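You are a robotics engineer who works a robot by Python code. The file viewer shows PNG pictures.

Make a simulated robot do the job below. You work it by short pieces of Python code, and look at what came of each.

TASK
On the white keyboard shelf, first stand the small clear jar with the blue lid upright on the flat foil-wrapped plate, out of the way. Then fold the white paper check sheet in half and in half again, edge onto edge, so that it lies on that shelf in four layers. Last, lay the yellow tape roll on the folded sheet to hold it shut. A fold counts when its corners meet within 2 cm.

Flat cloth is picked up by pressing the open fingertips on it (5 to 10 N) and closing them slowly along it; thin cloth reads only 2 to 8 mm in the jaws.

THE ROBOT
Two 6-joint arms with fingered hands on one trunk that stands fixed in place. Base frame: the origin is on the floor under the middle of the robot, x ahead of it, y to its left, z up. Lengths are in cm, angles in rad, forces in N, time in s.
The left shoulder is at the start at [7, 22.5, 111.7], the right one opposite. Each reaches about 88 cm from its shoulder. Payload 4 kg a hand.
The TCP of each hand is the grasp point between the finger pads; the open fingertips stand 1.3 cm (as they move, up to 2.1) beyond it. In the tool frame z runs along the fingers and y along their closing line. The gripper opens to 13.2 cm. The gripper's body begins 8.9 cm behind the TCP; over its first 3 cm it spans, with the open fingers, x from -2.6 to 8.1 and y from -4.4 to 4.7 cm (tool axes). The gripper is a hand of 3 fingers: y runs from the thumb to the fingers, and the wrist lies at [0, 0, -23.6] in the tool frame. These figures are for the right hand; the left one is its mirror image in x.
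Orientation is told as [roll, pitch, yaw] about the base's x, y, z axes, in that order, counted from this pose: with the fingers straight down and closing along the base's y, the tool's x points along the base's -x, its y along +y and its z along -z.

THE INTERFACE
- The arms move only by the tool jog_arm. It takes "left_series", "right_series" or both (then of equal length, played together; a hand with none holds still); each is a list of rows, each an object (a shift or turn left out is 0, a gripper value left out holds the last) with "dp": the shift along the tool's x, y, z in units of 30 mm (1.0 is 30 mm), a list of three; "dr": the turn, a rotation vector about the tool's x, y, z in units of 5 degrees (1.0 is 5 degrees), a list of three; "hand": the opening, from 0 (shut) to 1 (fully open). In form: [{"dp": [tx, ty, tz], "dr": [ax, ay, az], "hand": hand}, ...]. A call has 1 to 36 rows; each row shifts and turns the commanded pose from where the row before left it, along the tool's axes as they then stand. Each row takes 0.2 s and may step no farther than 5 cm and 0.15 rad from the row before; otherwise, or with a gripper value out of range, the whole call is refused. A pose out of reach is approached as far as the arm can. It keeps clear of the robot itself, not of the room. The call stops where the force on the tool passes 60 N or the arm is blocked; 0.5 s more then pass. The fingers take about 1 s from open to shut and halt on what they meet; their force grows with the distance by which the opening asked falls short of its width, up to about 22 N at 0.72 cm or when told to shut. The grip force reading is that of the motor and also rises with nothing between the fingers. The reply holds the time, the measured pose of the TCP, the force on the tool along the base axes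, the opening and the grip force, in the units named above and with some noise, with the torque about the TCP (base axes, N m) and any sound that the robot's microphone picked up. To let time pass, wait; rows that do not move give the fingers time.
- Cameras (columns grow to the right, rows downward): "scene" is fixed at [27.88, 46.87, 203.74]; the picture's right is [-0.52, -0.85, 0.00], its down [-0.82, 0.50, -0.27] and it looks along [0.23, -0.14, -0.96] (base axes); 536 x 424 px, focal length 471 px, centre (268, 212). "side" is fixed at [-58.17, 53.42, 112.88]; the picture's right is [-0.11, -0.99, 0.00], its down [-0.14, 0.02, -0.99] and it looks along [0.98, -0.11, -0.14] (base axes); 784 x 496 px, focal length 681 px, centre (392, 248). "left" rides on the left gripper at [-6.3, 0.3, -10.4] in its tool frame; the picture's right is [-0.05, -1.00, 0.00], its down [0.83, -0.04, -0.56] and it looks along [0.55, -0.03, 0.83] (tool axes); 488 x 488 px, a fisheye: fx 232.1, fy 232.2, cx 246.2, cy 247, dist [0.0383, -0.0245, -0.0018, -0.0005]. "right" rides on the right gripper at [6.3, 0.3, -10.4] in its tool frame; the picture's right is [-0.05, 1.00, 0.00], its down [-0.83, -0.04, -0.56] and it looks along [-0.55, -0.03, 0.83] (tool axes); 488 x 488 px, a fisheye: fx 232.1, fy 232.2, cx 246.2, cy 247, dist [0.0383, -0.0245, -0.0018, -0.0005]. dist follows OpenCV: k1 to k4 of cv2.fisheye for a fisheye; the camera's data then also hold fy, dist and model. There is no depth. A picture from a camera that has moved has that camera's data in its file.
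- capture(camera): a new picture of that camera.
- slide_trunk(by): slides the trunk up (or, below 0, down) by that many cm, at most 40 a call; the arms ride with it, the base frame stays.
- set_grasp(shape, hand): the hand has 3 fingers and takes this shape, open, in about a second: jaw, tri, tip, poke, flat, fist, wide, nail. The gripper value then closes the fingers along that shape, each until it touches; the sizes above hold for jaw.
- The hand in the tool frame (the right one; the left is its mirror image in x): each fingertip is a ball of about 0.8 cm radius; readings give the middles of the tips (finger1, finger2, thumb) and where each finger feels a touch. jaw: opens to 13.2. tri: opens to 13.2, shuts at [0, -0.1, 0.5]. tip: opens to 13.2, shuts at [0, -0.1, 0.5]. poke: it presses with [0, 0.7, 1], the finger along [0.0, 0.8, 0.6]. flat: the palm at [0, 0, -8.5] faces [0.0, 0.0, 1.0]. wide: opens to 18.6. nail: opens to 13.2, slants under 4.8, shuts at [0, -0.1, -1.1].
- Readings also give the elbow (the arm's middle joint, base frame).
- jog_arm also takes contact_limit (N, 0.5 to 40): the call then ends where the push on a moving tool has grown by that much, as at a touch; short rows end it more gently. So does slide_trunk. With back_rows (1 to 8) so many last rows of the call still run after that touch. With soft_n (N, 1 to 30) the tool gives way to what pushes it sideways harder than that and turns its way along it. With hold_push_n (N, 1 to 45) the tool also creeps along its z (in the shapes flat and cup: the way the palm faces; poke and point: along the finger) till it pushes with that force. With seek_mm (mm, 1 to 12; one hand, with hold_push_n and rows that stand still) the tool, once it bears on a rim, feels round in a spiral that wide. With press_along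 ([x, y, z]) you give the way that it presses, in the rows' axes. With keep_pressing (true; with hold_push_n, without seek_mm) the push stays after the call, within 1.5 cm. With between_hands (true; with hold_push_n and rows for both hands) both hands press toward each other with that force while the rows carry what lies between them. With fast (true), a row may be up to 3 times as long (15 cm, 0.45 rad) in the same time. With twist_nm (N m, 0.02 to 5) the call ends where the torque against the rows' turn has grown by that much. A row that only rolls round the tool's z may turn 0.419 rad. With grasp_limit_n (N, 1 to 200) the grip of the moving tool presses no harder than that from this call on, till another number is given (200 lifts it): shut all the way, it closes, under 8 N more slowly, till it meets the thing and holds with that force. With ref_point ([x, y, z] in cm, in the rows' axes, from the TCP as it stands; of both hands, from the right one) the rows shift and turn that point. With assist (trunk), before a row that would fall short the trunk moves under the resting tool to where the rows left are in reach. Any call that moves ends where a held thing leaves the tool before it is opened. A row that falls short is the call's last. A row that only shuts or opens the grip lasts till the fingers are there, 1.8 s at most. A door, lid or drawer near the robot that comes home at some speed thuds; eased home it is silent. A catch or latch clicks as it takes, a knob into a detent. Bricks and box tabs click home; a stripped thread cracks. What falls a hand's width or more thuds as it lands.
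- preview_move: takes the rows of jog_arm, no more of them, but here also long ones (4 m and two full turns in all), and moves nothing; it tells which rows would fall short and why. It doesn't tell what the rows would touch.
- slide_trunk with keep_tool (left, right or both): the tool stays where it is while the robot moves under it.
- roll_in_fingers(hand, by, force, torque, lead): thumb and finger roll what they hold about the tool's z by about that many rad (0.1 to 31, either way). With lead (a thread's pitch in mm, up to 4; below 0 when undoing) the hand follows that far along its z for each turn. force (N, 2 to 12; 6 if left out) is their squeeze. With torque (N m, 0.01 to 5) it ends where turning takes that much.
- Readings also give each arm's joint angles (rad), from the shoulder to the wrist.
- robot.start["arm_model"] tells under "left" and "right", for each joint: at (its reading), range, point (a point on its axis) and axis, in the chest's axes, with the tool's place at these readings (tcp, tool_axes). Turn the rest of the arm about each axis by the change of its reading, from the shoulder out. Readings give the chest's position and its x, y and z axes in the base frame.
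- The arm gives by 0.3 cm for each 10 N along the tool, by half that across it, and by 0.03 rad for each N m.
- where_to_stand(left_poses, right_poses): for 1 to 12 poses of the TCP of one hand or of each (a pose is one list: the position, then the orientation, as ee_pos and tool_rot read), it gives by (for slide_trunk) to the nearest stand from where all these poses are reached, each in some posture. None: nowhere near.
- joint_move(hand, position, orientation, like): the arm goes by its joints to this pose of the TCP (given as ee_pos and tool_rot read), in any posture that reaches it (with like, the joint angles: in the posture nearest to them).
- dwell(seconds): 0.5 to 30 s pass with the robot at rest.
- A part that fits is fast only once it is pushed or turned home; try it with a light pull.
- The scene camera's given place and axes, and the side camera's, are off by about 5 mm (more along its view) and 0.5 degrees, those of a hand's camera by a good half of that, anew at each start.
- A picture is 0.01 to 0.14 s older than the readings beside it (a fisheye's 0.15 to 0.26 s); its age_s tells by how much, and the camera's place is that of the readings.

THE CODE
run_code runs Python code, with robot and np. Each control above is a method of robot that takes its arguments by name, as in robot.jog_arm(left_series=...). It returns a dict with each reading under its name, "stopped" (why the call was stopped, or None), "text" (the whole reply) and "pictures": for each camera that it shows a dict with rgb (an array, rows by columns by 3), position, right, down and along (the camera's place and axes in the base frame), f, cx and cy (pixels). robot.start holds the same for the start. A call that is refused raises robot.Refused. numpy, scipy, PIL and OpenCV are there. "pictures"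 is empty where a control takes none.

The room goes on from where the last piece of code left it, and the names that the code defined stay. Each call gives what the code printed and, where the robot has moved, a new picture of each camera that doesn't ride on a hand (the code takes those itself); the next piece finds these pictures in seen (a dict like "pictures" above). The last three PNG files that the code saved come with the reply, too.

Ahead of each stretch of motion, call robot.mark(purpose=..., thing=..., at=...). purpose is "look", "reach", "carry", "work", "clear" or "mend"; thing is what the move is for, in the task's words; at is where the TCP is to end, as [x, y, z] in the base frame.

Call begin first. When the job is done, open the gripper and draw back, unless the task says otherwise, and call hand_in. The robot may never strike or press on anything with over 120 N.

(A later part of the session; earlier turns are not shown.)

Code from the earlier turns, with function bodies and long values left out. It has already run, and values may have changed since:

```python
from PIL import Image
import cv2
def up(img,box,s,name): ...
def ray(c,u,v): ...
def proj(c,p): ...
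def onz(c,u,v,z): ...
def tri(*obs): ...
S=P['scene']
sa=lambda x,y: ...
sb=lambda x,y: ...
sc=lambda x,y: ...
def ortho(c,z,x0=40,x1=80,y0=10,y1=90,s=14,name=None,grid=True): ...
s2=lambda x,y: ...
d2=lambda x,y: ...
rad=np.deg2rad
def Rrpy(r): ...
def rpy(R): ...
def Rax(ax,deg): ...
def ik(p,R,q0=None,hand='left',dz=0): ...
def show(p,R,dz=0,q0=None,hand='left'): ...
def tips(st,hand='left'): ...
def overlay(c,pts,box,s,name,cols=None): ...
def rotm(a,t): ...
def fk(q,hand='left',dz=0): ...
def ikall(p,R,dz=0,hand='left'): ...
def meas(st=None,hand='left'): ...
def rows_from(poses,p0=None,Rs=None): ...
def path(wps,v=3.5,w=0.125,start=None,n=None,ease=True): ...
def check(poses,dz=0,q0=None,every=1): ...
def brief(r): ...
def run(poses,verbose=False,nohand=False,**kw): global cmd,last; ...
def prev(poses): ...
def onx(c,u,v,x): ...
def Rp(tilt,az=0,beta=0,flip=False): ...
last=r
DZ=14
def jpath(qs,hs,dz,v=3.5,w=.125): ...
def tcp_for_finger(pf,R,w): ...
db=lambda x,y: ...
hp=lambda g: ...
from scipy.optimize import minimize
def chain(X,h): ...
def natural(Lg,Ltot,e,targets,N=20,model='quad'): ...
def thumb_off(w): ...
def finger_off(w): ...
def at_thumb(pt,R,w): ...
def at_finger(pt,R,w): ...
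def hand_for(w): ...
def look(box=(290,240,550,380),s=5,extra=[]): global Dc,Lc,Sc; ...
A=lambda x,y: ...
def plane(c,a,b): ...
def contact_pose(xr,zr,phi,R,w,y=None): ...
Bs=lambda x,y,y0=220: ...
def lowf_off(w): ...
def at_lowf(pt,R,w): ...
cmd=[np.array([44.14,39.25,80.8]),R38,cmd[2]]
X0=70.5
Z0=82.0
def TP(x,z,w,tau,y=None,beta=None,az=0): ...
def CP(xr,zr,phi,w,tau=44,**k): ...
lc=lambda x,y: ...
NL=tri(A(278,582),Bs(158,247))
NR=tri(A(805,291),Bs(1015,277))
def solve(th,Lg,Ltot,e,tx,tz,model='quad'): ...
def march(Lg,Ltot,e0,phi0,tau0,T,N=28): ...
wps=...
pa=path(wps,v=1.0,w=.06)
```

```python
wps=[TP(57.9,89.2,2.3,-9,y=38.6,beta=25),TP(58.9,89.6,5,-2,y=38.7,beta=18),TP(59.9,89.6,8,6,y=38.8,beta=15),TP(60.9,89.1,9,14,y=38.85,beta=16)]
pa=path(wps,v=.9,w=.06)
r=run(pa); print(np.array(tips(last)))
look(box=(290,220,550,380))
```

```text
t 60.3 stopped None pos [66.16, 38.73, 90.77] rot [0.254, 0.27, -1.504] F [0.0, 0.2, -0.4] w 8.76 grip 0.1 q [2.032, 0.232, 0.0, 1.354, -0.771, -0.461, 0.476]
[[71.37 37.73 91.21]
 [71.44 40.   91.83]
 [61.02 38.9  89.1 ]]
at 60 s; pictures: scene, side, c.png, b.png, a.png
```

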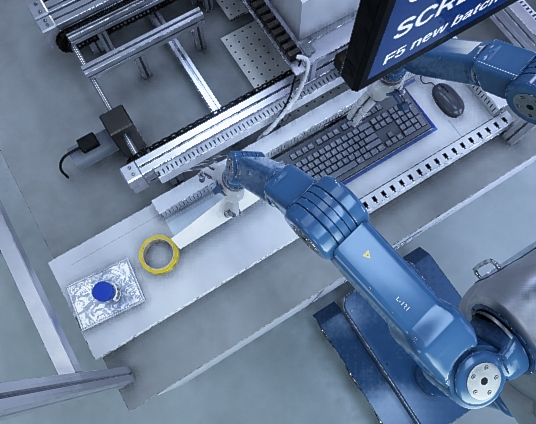

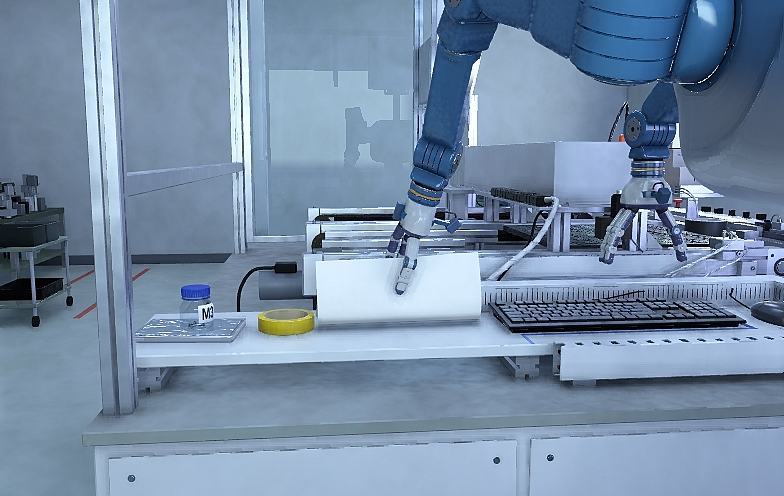

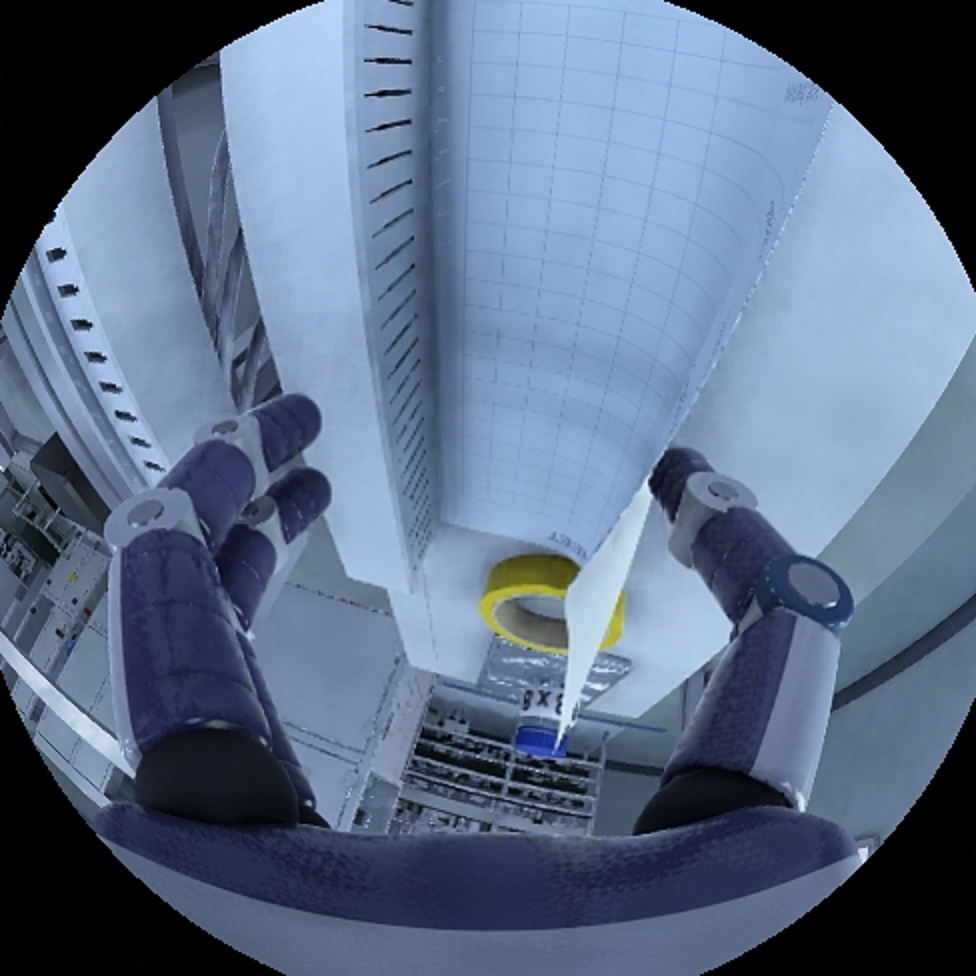

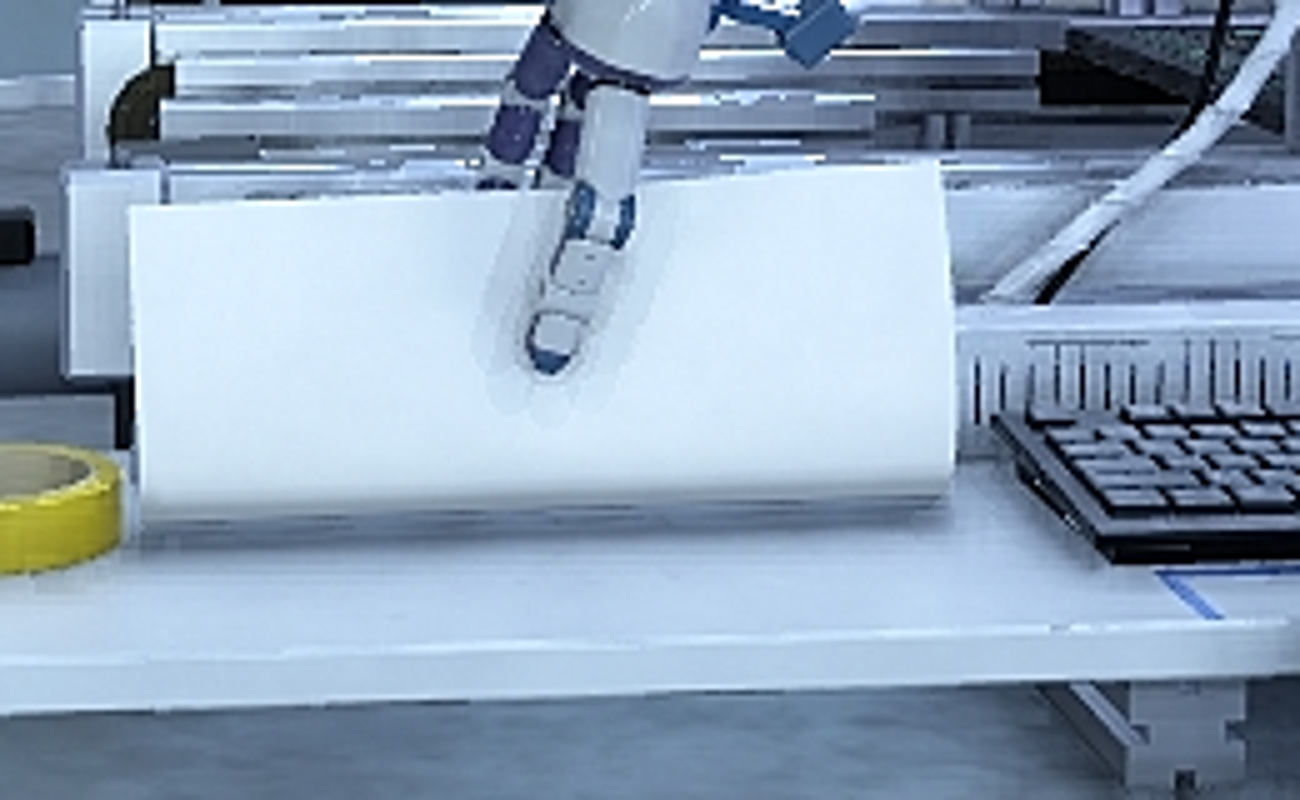

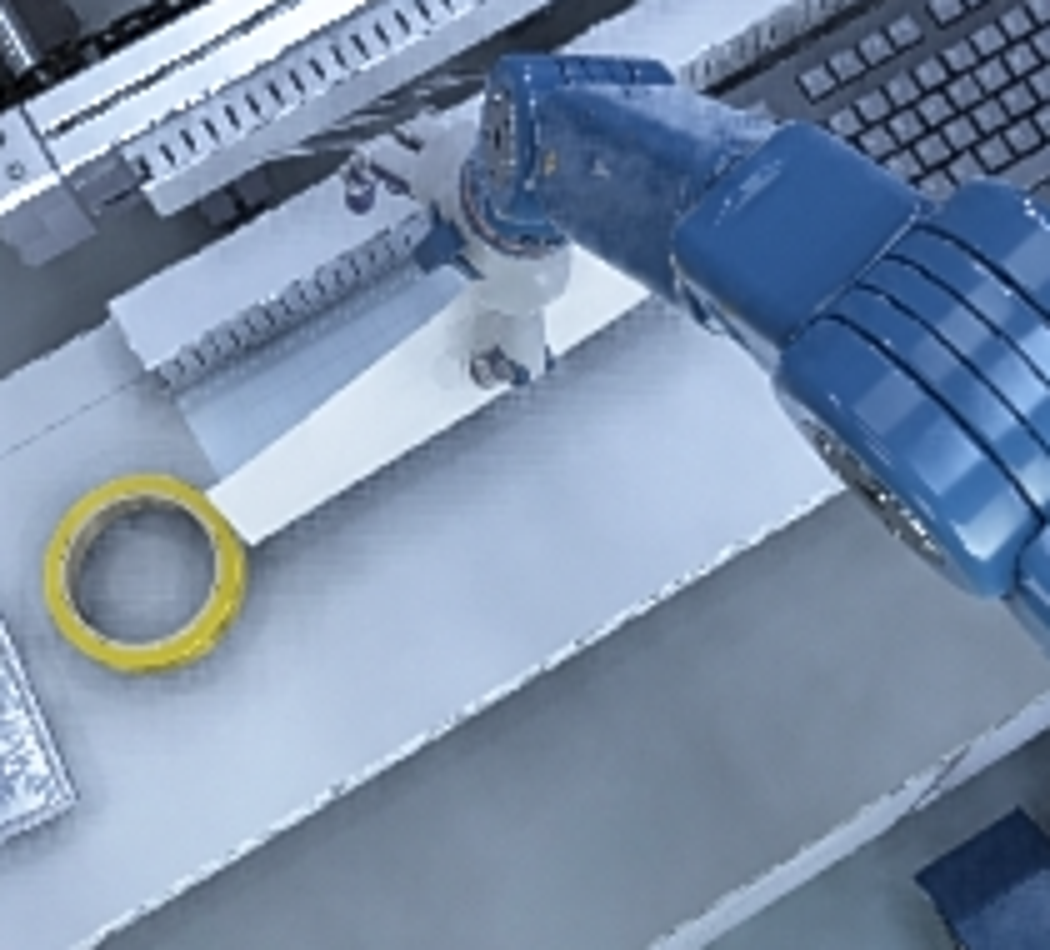

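```python
lc=lambda x,y:(Lc,x/2-.5,y/2-.5)
print('NL',tri(A(206,493),Bs(130,208),lc(566,595)),'FL',onz(*A(176,402),82),onz(*lc(441,521),82.05))
def edge_pts(a,b,sidepts,y0=220):
    o,n=plane(Sc,A(*a)[1:],A(*b)[1:]); out=[]
    for pt in sidepts:
        oo,d=ray(*Bs(*pt,y0)); out.append(oo+d*((o-oo)@n)/(d@n))
    return np.array(out)
print(edge_pts((206,493),(465,290),[(130,208),(300,202),(480,192),(560,187)]))
for xx in (63,64,65,66): print(xx,onx(*Bs(938,162),xx),onx(*Bs(560,187),xx))
print('right side',onx(*Bs(953,400),61),onx(*Bs(948,494),64),'left',onx(*Bs(139,480),61))
```

```text
NL (array([62.8 , 52.64, 90.19]), [1.38, 3.61, 3.96]) FL [70.   53.43 82.  ] [71.22 53.54 82.05]
[[61.17 53.33 94.03]
 [62.08 47.29 93.99]
 [63.03 40.74 94.09]
 [63.45 37.76 94.16]]
63 [63.   23.84 94.92] [63.   37.82 94.23]
64 [64.   23.59 94.77] [64.   37.69 94.08]
65 [65.   23.35 94.62] [65.   37.56 93.92]
66 [66.   23.1  94.47] [66.   37.43 93.77]
right side [61.   23.61 86.43] [64.   22.99 82.16] left [61.   53.16 84.25]
at 60 s; pictures: none, as the robot has not moved
```

```python
o=march(7.5,21,5.75,105,14,[(57,88.3,-12),(59,89.6,-2),(61,89.1,14),(61.9,88.3,21),(62.4,87.3,27),(62.6,86.2,32),(62.7,85.3,33)])
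wps=[TP(61.7,88.3,9,21,y=38.9,beta=19),TP(62.25,87.3,9,27,y=38.9,beta=22),TP(62.45,86.0,9,32,y=38.9,beta=24)]
pa=path(wps,v=.7,w=.045); check(pa,DZ,every=2)
r=run(pa); print(np.array(tips(last)))
look(box=(290,220,550,380))
```

```text
thumb 57 88.3 tau -12 e 4.9 phi 74 slip 29 F 23 edge (56.5,93.2) apex x 56.5 kmax 0.18
thumb 59 89.6 tau -2 e 5.3 phi 90 slip 18 F 20 edge (59.9,94.9) apex x 59.9 kmax 0.20
thumb 61 89.1 tau 14 e 5.9 phi 118 slip 19 F 32 edge (64.7,93.9) apex x 60.8 kmax 0.31
thumb 61.9 88.3 tau 21 e 6.3 phi 136 slip 15 F 46 edge (67.3,91.8) apex x 60.8 kmax 0.41
thumb 62.4 87.3 tau 27 e 6.7 phi 153 slip 11 F 68 edge (69.0,89.1) apex x 60.7 kmax 0.54
thumb 62.6 86.2 tau 32 e 7.0 phi 170 slip 3 F 107 edge (69.8,85.8) apex x 60.5 kmax 0.72
thumb 62.7 85.3 tau 33 e 7.3 phi 186 slip -3 F 151 edge (69.7,82.8) apex x 60.4 kmax 0.89
0 [66.15 38.75 90.76] q [ 2.04  0.24  1.39 -0.84 -0.44  0.54] dq 0.07 e 0.00 elb [ 39.  30. 137.] wr [ 60.  32. 113.]
2 [66.47 38.77 90.67] q [ 2.05  0.23  1.44 -1.08 -0.38  0.8 ] dq 0.16 e 0.00 elb [ 39.  30. 137.] wr [ 59.  31. 112.]
4 [66.76 38.77 90.46] q [ 2.05  0.22  1.49 -1.42 -0.36  1.18] dq 0.19 e 0.00 elb [ 39.  29. 137.] wr [ 58.  31. 111.]
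6 [66.92 38.76 90.04] q [ 2.03  0.2   1.53 -1.77 -0.38  1.56] dq 0.19 e 0.00 elb [ 40.  29. 136.] wr [ 57.  30. 109.]
8 [66.89 38.75 89.34] q [ 2.01  0.19  1.56 -2.03 -0.43  1.87] dq 0.12 e 0.00 elb [ 40.  29. 136.] wr [ 56.  29. 108.]
9 [66.86 38.75 89.17] q [ 2.    0.19  1.57 -2.08 -0.44  1.92] dq 0.05 e 0.00 elb [ 40.  29. 135.] wr [ 55.  29. 107.]
t 62.9 stopped None pos [66.95, 38.62, 89.15] rot [0.6, 0.351, -1.337] F [-0.3, 0.2, -0.6] w 8.76 grip 0.0 q [1.991, 0.183, 0.0, 1.55, -2.051, -0.435, 1.901]
[[71.84 37.77 91.07]
 [71.54 39.93 91.94]
 [62.57 38.82 85.99]]
at 63 s; pictures: scene, side, c.png, b.png, a.png
```

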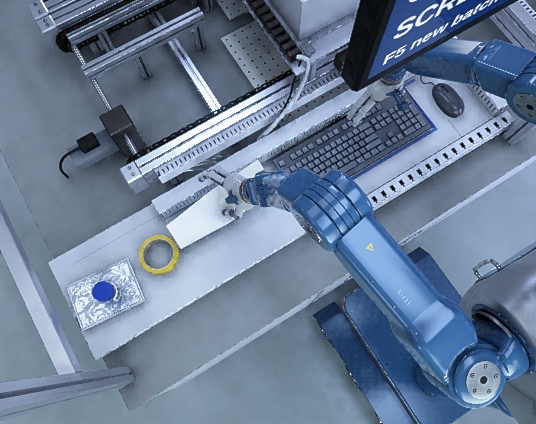

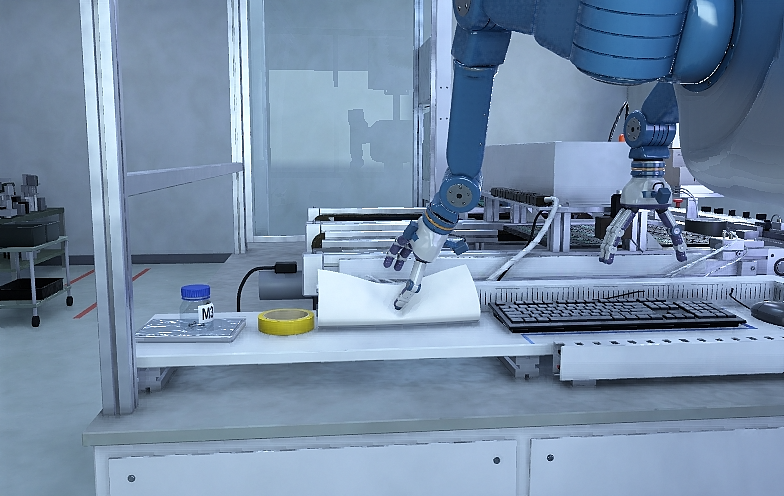

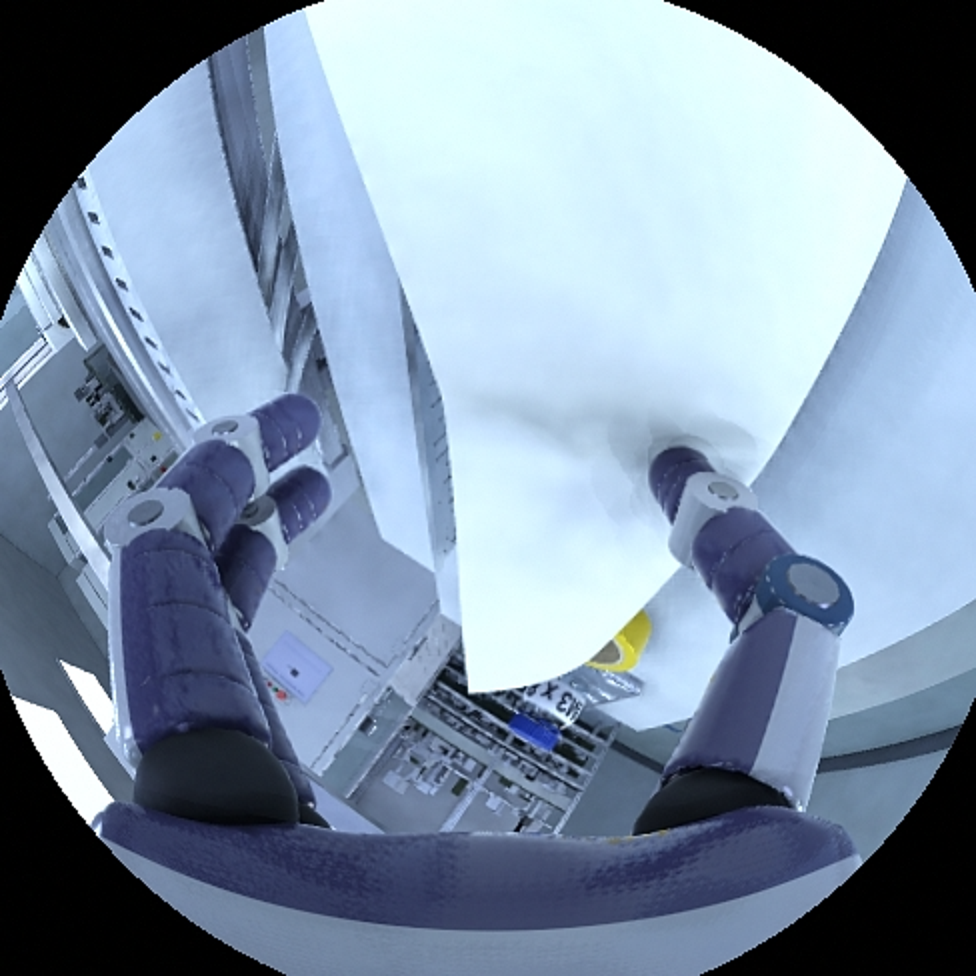

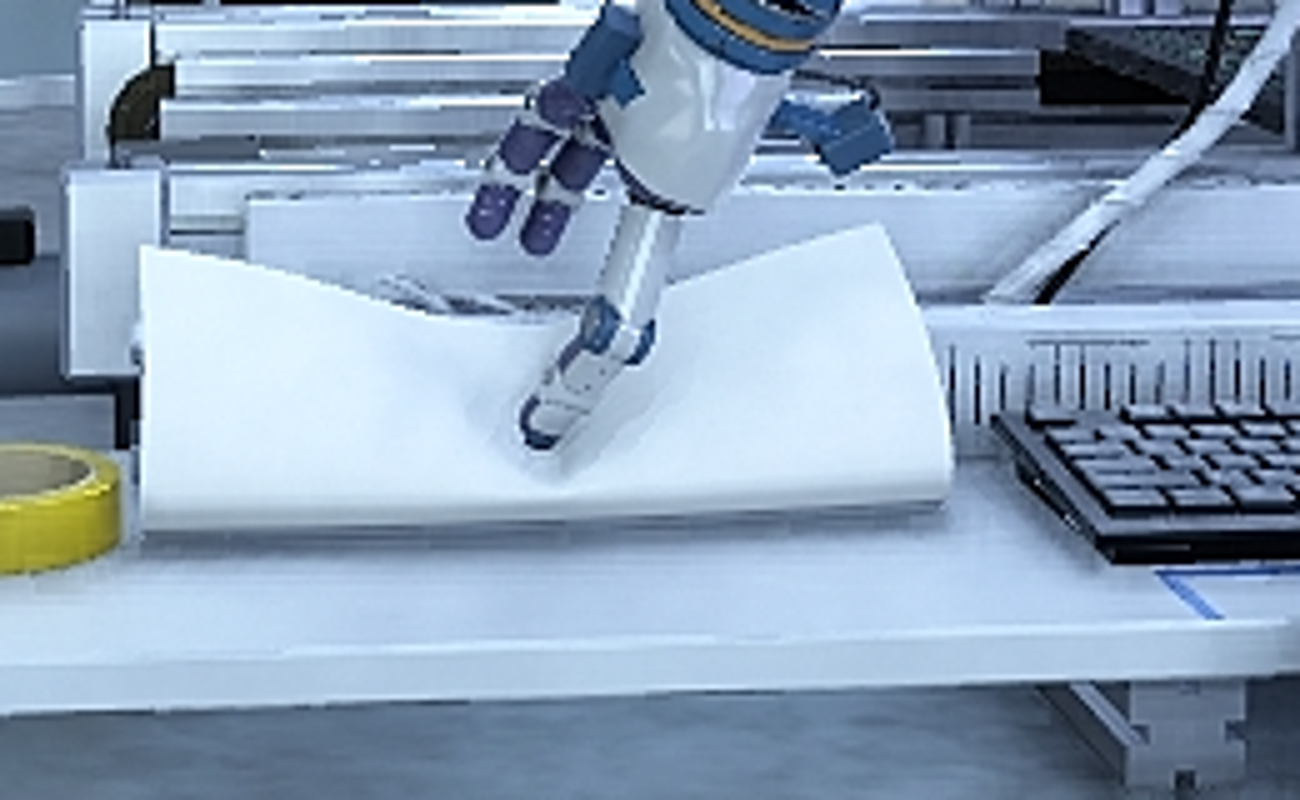

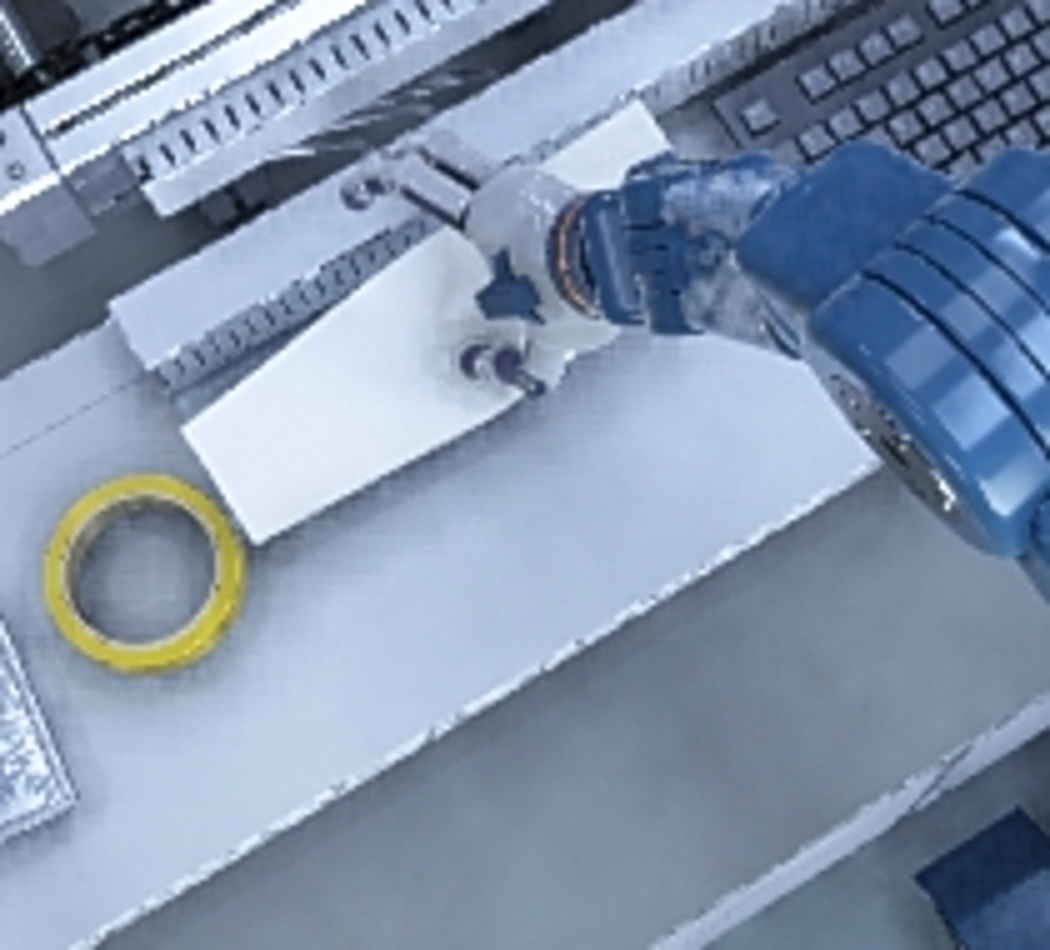

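```python
print('NL',tri(A(182,428),Bs(140,246),lc(469,692)),'NR',tri(A(639,99),Bs(879,224)))
# edge curve: side rays against the hand camera's edge polyline
def curve_pts(cam,poly,sidepts,y0=220,xr=(50,75)):
    poly=np.array(poly,float); dense=np.vstack([np.linspace(poly[i],poly[i+1],60) for i in range(len(poly)-1)]); out=[]
    for pt in sidepts:
        oo,d=ray(*Bs(*pt,y0)); xs=np.arange(xr[0],xr[1],.03); Pn=oo+d*((xs-oo[0])/d[0])[:,None]
        uv=np.array([proj(cam,p) for p in Pn]); dd=np.linalg.norm(uv[:,None]-dense[None],axis=-1).min(1); i=dd.argmin(); out.append(np.r_[Pn[i],dd[i]])
    return np.array(out)
poly=np.array([(305,12),(345,135),(402,285),(440,390),(452,470),(460,580),(469,692)])/2-.5
print(curve_pts(Lc,poly,[(240,262),(330,289),(440,316),(500,322),(560,319),(680,281),(780,251)]))
poly=np.array([(182,428),(290,345),(345,300),(450,226),(545,160),(639,99)])/5-.5+[130,140]
print(curve_pts(Sc,poly,[(240,262),(330,289),(440,316),(500,322),(560,319),(680,281),(780,251)]))
print('apex',[onz(*A(*p),z).round(1) for p,z in (((256,545),84.5),((400,466),84),((520,402),83.6),((600,345),84))])
en=np.clip((Dc['rgb'].astype(float)-170)*3,0,255).astype(np.uint8); up(en,(305,255,495,335),7,'b.png')
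en=np.clip((Lc['rgb'].astype(float)-190)*4,0,255).astype(np.uint8); up(en,(130,0,470,360),3,'c.png')
```

```text
NL (array([65.23, 53.13, 92.13]), [0.14, 0.21, 0.18]) NR (array([68.36, 24.99, 91.74]), [0.19, 0.19])
[[66.32 49.32 91.12  0.06]
 [67.46 45.93 89.83  0.31]
 [68.6  41.69 88.49  0.13]
 [69.11 39.34 88.11  0.08]
 [69.53 36.97 88.09  0.06]
 [69.35 32.34 89.51  0.22]
 [69.29 28.46 90.62  0.3 ]]
[[66.08 49.32 91.16  0.11]
 [67.01 45.95 89.91  0.08]
 [68.12 41.73 88.58  0.14]
 [68.45 39.41 88.24  0.15]
 [68.69 37.08 88.26  0.06]
 [68.63 32.46 89.65  0.16]
 [68.54 28.6  90.75  0.17]]
apex [array([60.2, 53.4, 84.5]), array([60.1, 45. , 84. ]), array([59.9, 37.9, 83.6]), array([60.3, 32.7, 84. ])]
at 63 s; pictures: b.png, c.png
```

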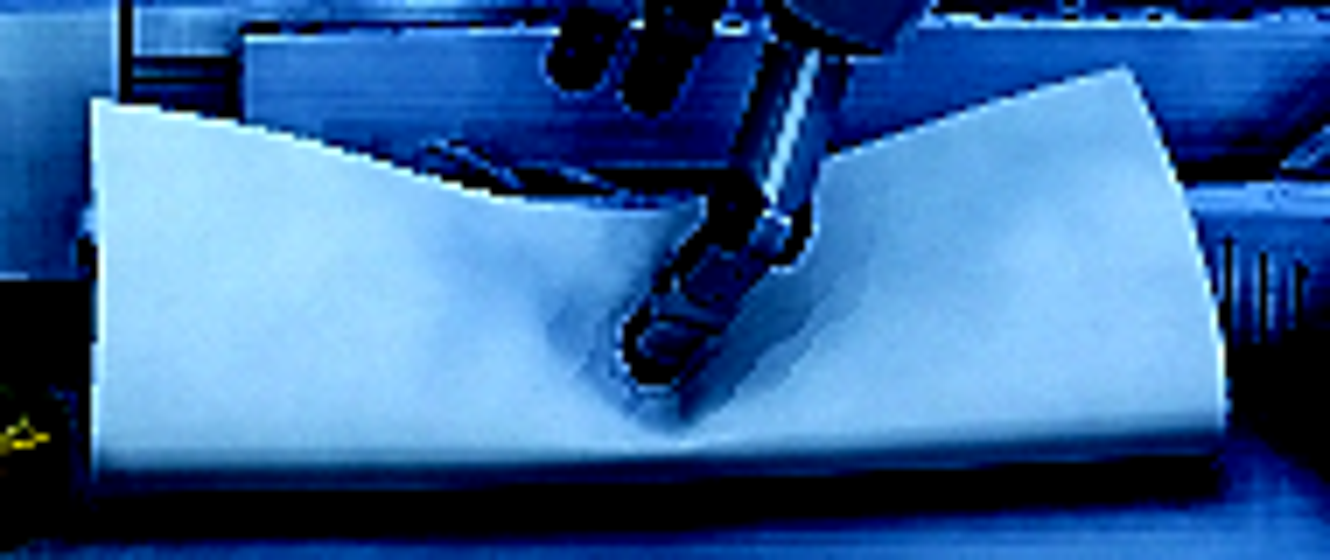

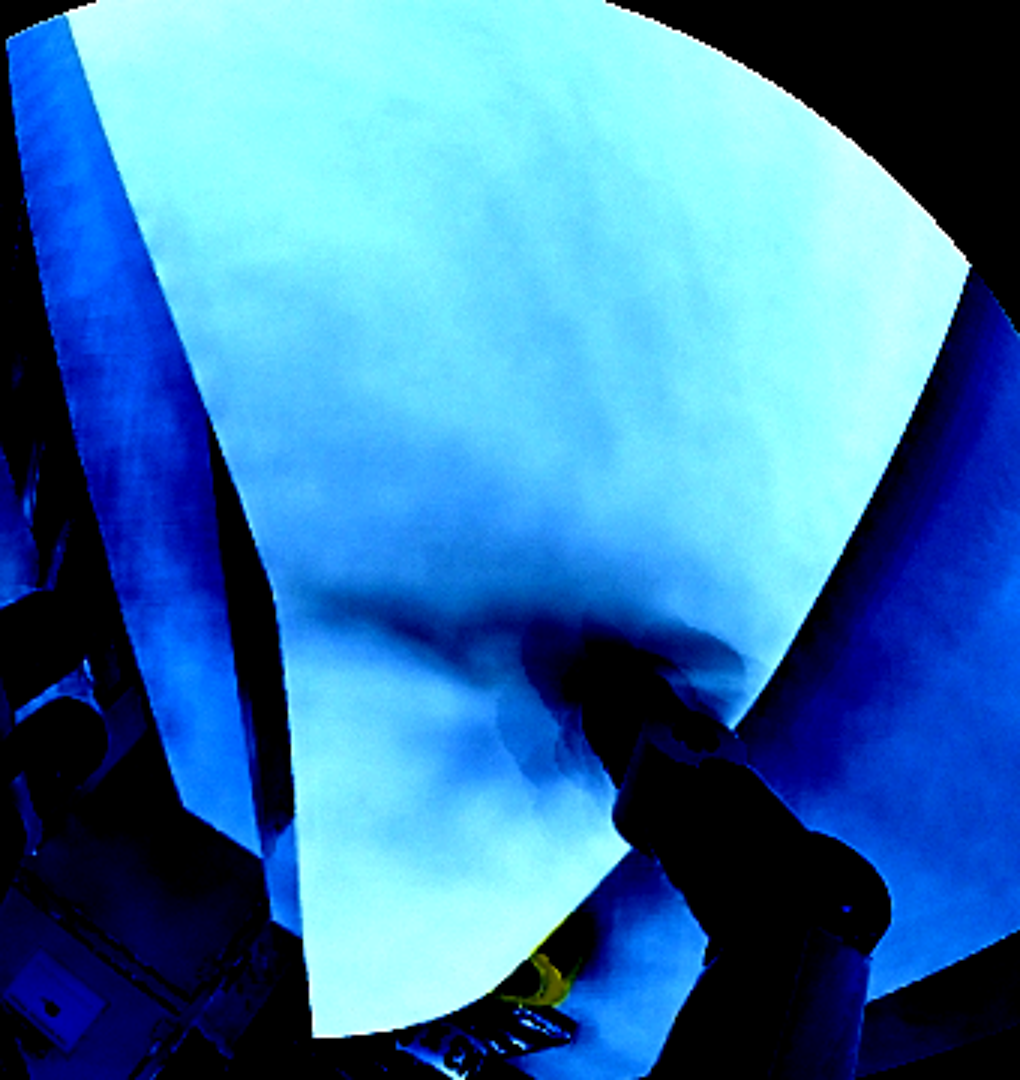

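```python
wps=[TP(62.55,85.2,7,38,y=38.7,beta=25),TP(62.5,84.4,3.8,43,y=38.55,beta=26),TP(62.3,83.8,1.3,45,y=38.5,beta=26)]
pa=path(wps,v=.8,w=.04); check(pa,DZ,every=2)
r=run(pa); print(np.array(tips(last)))
p=cmd[0].copy(); Rk=cmd[1].copy()
r=run([(p-[0,0,.2*(i+1)],Rk,None) for i in range(6)],contact_limit=5); print(np.array(tips(last)))
look(box=(290,220,550,380))
```

```text
0 [66.75 38.72 89.08] q [ 2.    0.19  1.58 -2.12 -0.45  1.97] dq 0.07 e 0.00 elb [ 40.  29. 135.] wr [ 55.  29. 107.]
2 [66.12 38.59 88.49] q [ 1.98  0.19  1.63 -2.32 -0.53  2.2 ] dq 0.12 e 0.00 elb [ 40.  28. 135.] wr [ 53.  29. 106.]
4 [65.2  38.46 87.55] q [ 1.95  0.18  1.67 -2.47 -0.63  2.39] dq 0.08 e 0.00 elb [ 41.  28. 134.] wr [ 51.  28. 104.]
6 [64.16 38.37 86.38] q [ 1.91  0.18  1.7  -2.56 -0.73  2.52] dq 0.06 e 0.00 elb [ 41.  28. 133.] wr [ 50.  28. 102.]
8 [63.33 38.34 85.36] q [ 1.87  0.18  1.72 -2.62 -0.78  2.58] dq 0.03 e 0.00 elb [ 41.  28. 131.] wr [ 48.  28. 100.]
9 [63.17 38.33 85.15] q [ 1.87  0.18  1.72 -2.62 -0.79  2.59] dq 0.01 e 0.00 elb [ 41.  28. 131.] wr [ 48.  28. 100.]
t 66.1 stopped None pos [63.32, 38.2, 85.13] rot [0.839, 0.316, -1.242] F [0.4, 0.3, -0.7] w 1.2 grip 0.1 q [1.857, 0.173, 0.0, 1.698, -2.618, -0.784, 2.592]
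[[64.93 37.35 85.44]
 [64.28 39.44 86.22]
 [62.53 38.33 83.84]]
t 67.8 stopped None pos [63.32, 38.32, 84.16] rot [0.841, 0.316, -1.242] F [-0.7, -0.5, 4.7] w 1.16 grip 0.0 q [1.826, 0.173, 0.0, 1.672, -2.627, -0.787, 2.604]
[[64.93 37.47 84.47]
 [64.27 39.56 85.25]
 [62.58 38.42 83.09]]
at 68 s; pictures: scene, side, c.png, b.png, a.png
```

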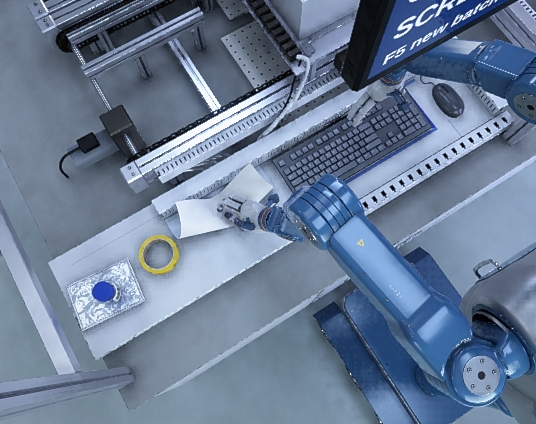

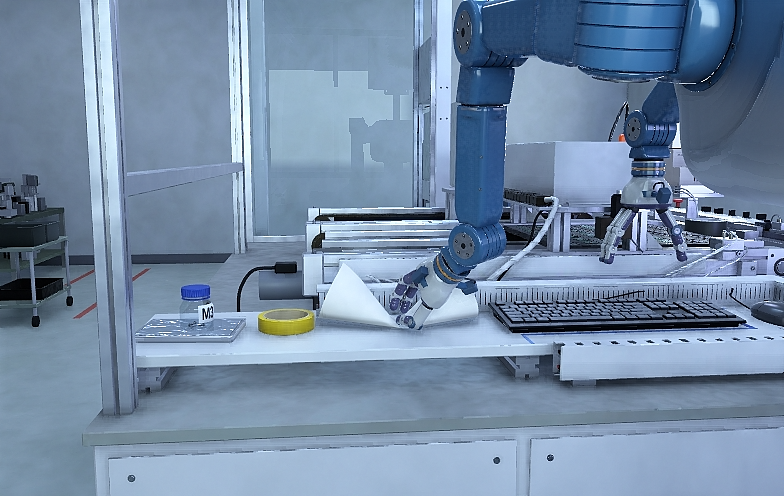

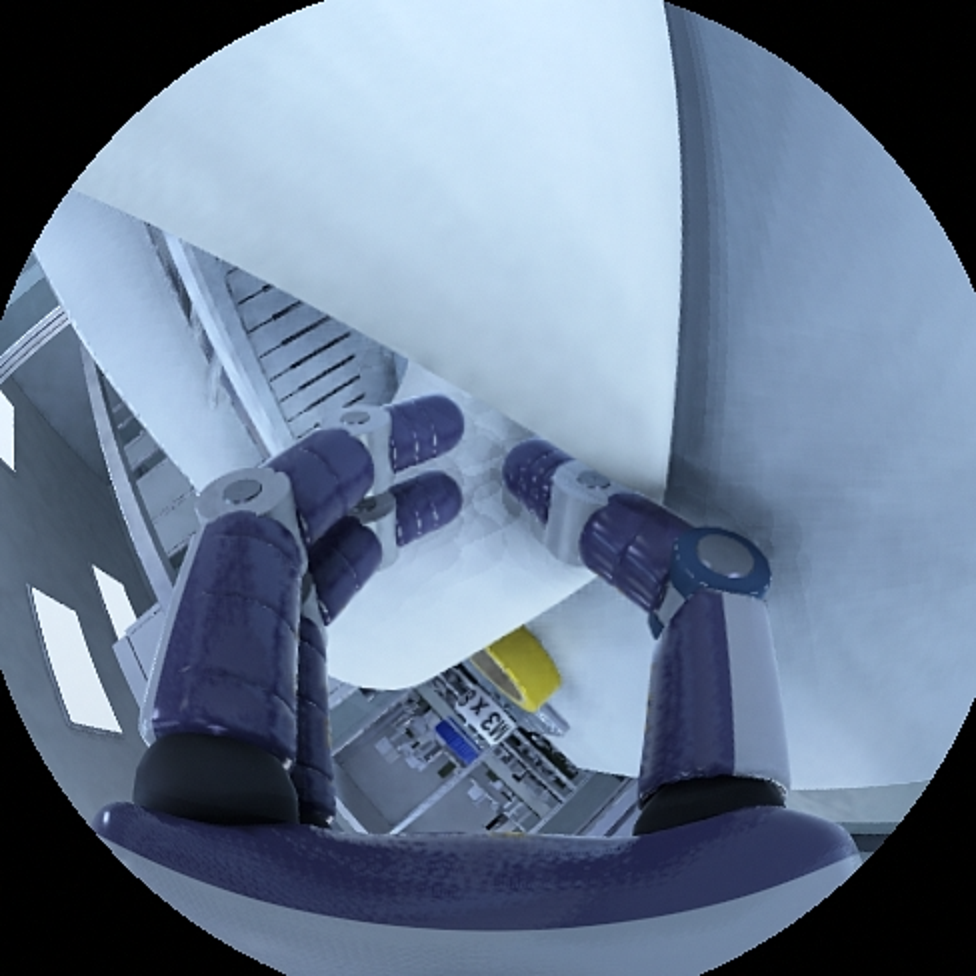

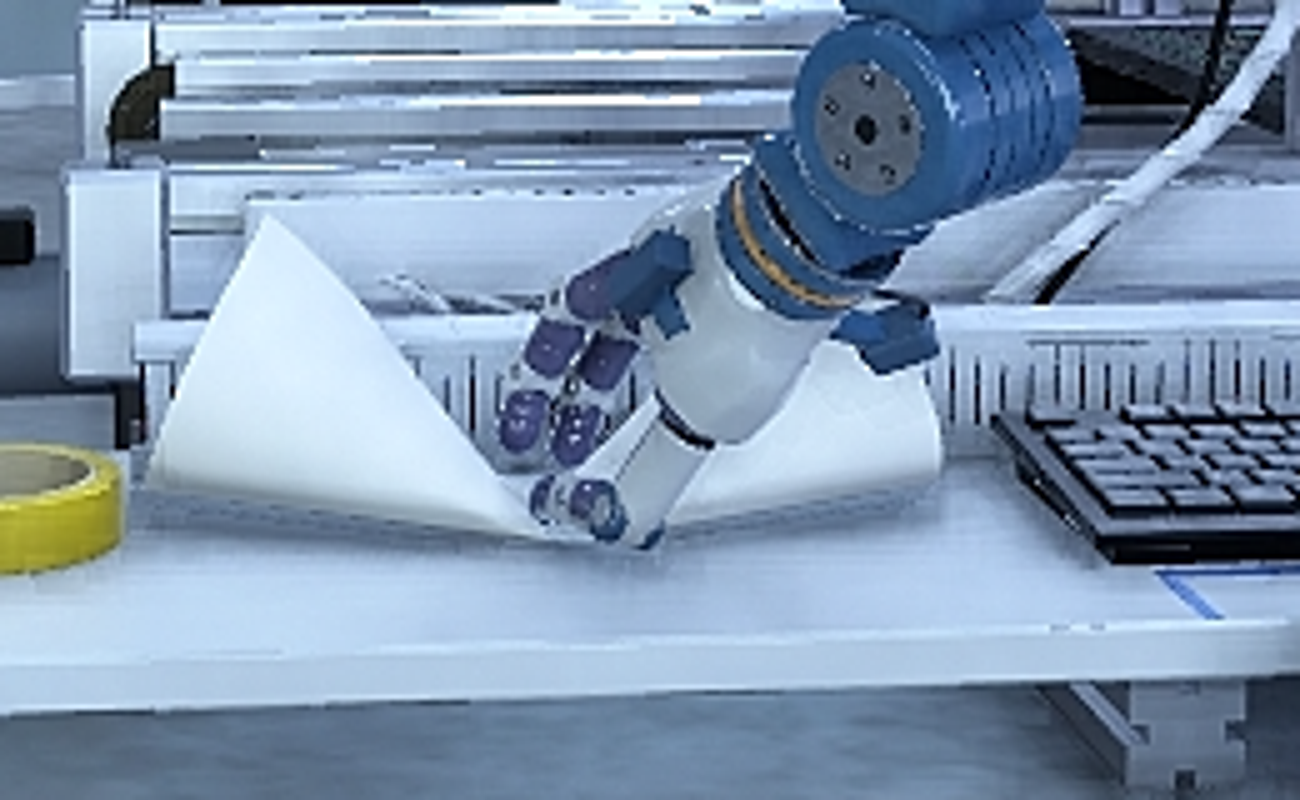

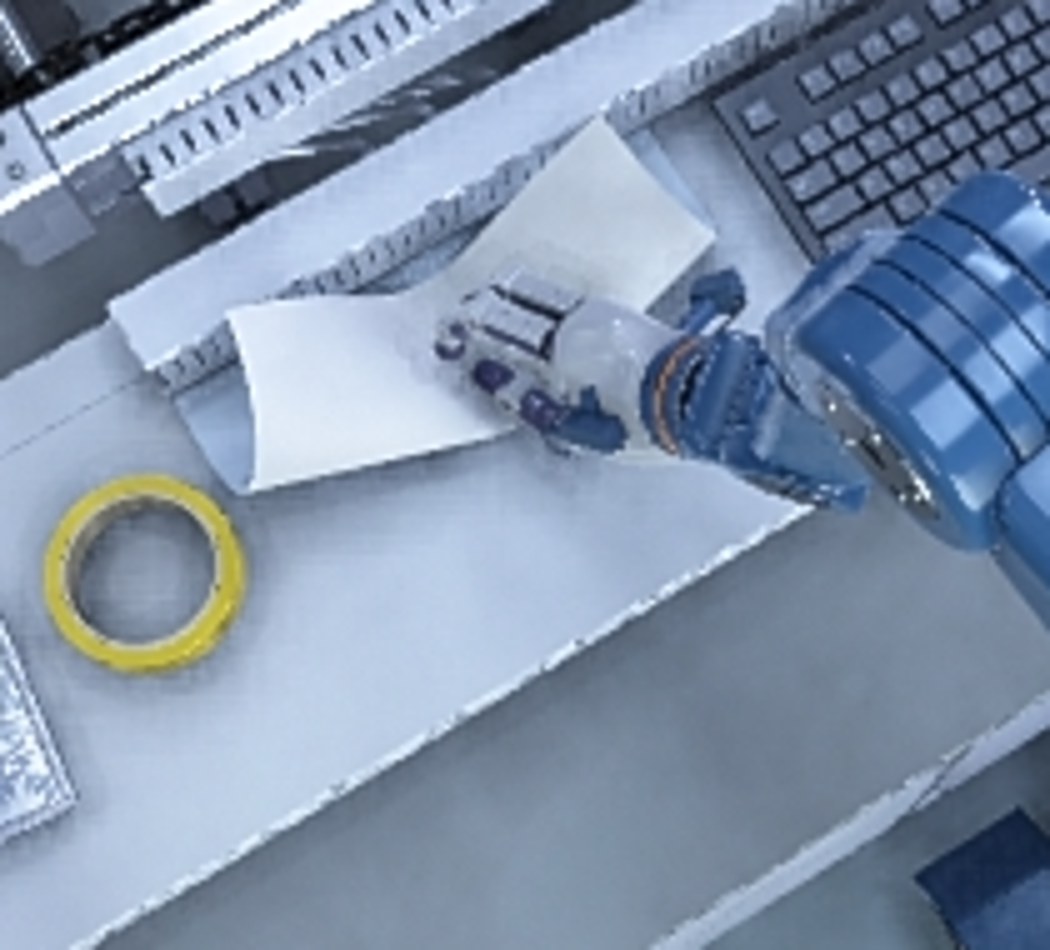

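```python
ortho(Sc,82.4,54,75,20,57,36,'a.png')
ortho(Lc,82.3,54,75,26,50,40,'b.png')
up(Lc['rgb'],(150,130,290,270),7,'c.png')
print('NL',tri(A(229,316),Bs(267,213)))
```

```text
NL (array([68.85, 48.38, 92.54]), [0.18, 0.18])
at 68 s; pictures: a.png, b.png, c.png
```

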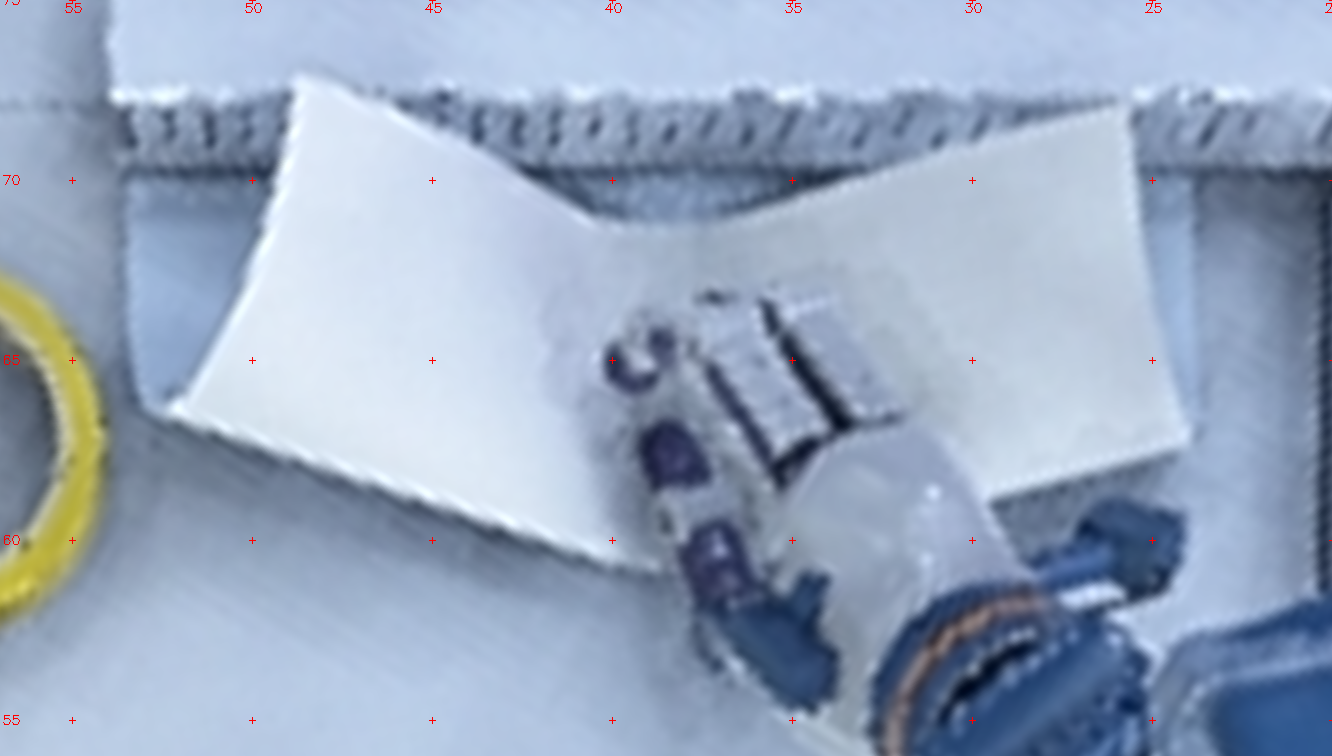

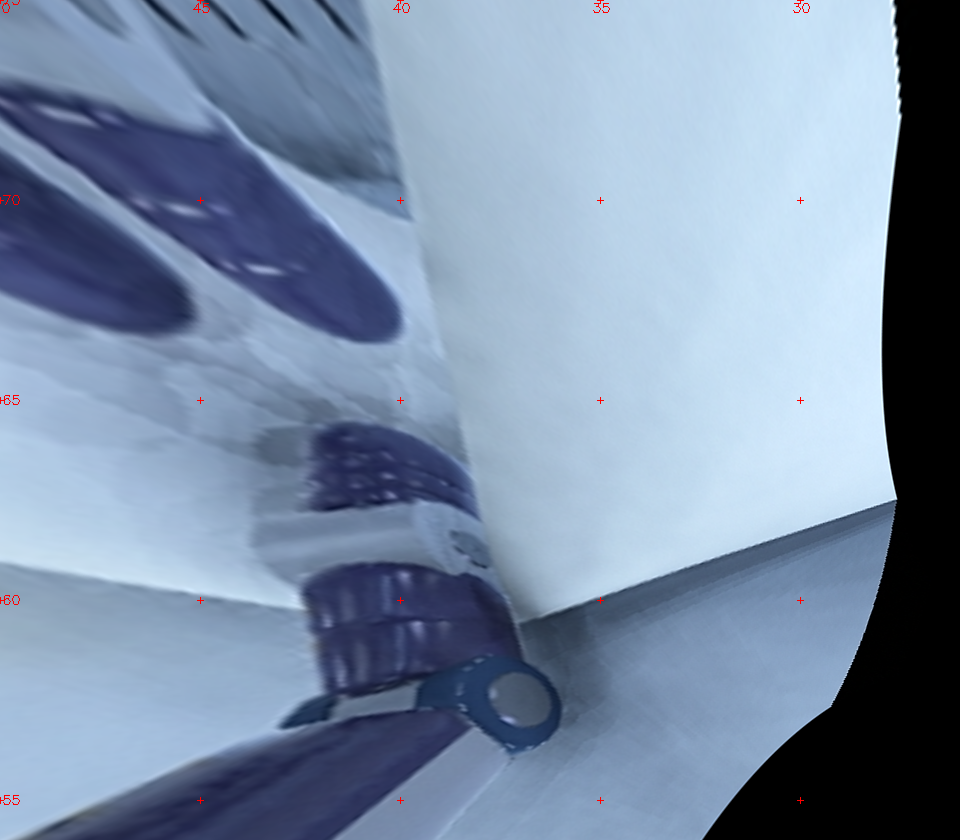

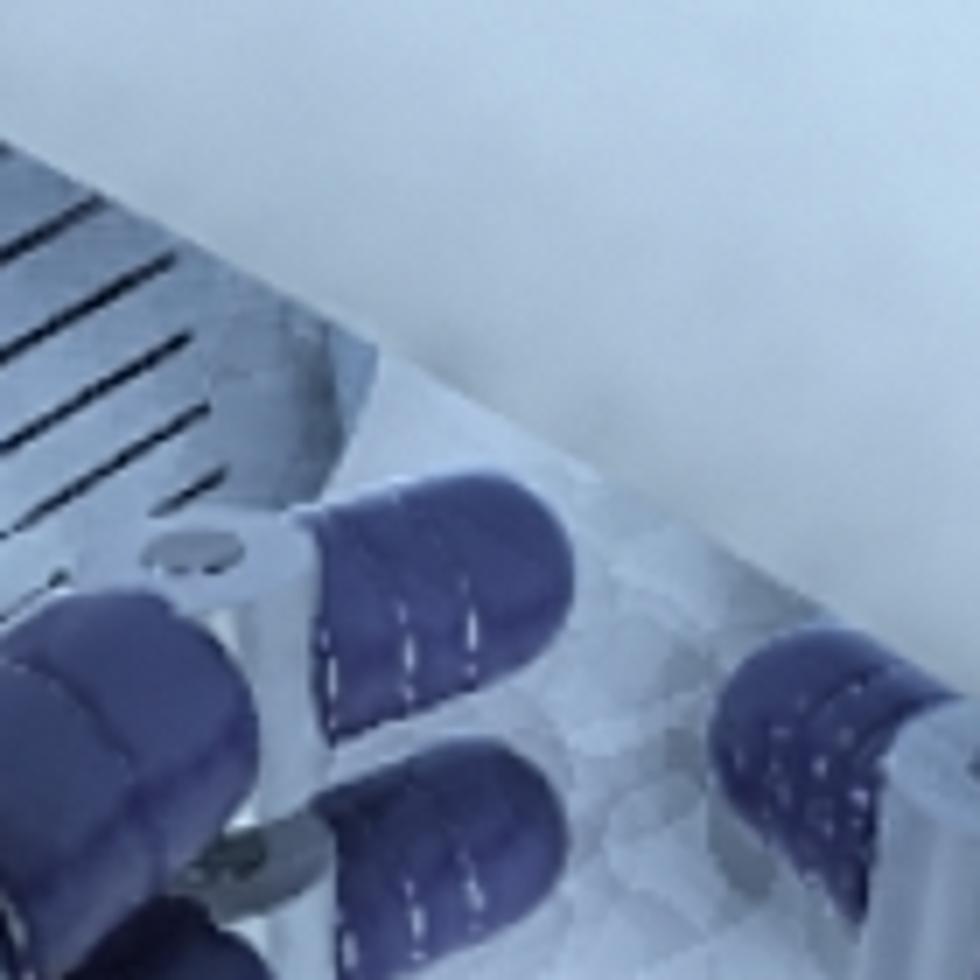

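```python
imgs=[robot.capture(camera='left')['pictures']['left']['rgb'].astype(float) for _ in range(12)]
Lavg=np.mean(imgs,0)
g=Lavg.mean(2).astype(np.float32)
lap=cv2.GaussianBlur(g,(0,0),1.5)-cv2.GaussianBlur(g,(0,0),7)
Image.fromarray(np.clip(128+lap*45,0,255).astype(np.uint8)).resize((1220,1220),Image.BICUBIC).save('a.png')
up(Lavg.astype(np.uint8),(150,260,330,370),7,'b.png')
Davg=np.mean([robot.capture(camera='side')['pictures']['side']['rgb'].astype(float) for _ in range(8)],0)
en=np.clip((Davg-120)*1.9,0,255).astype(np.uint8); up(en,(310,255,490,335),8,'c.png')
```

```text
at 68 s; pictures: a.png, b.png, c.png
```

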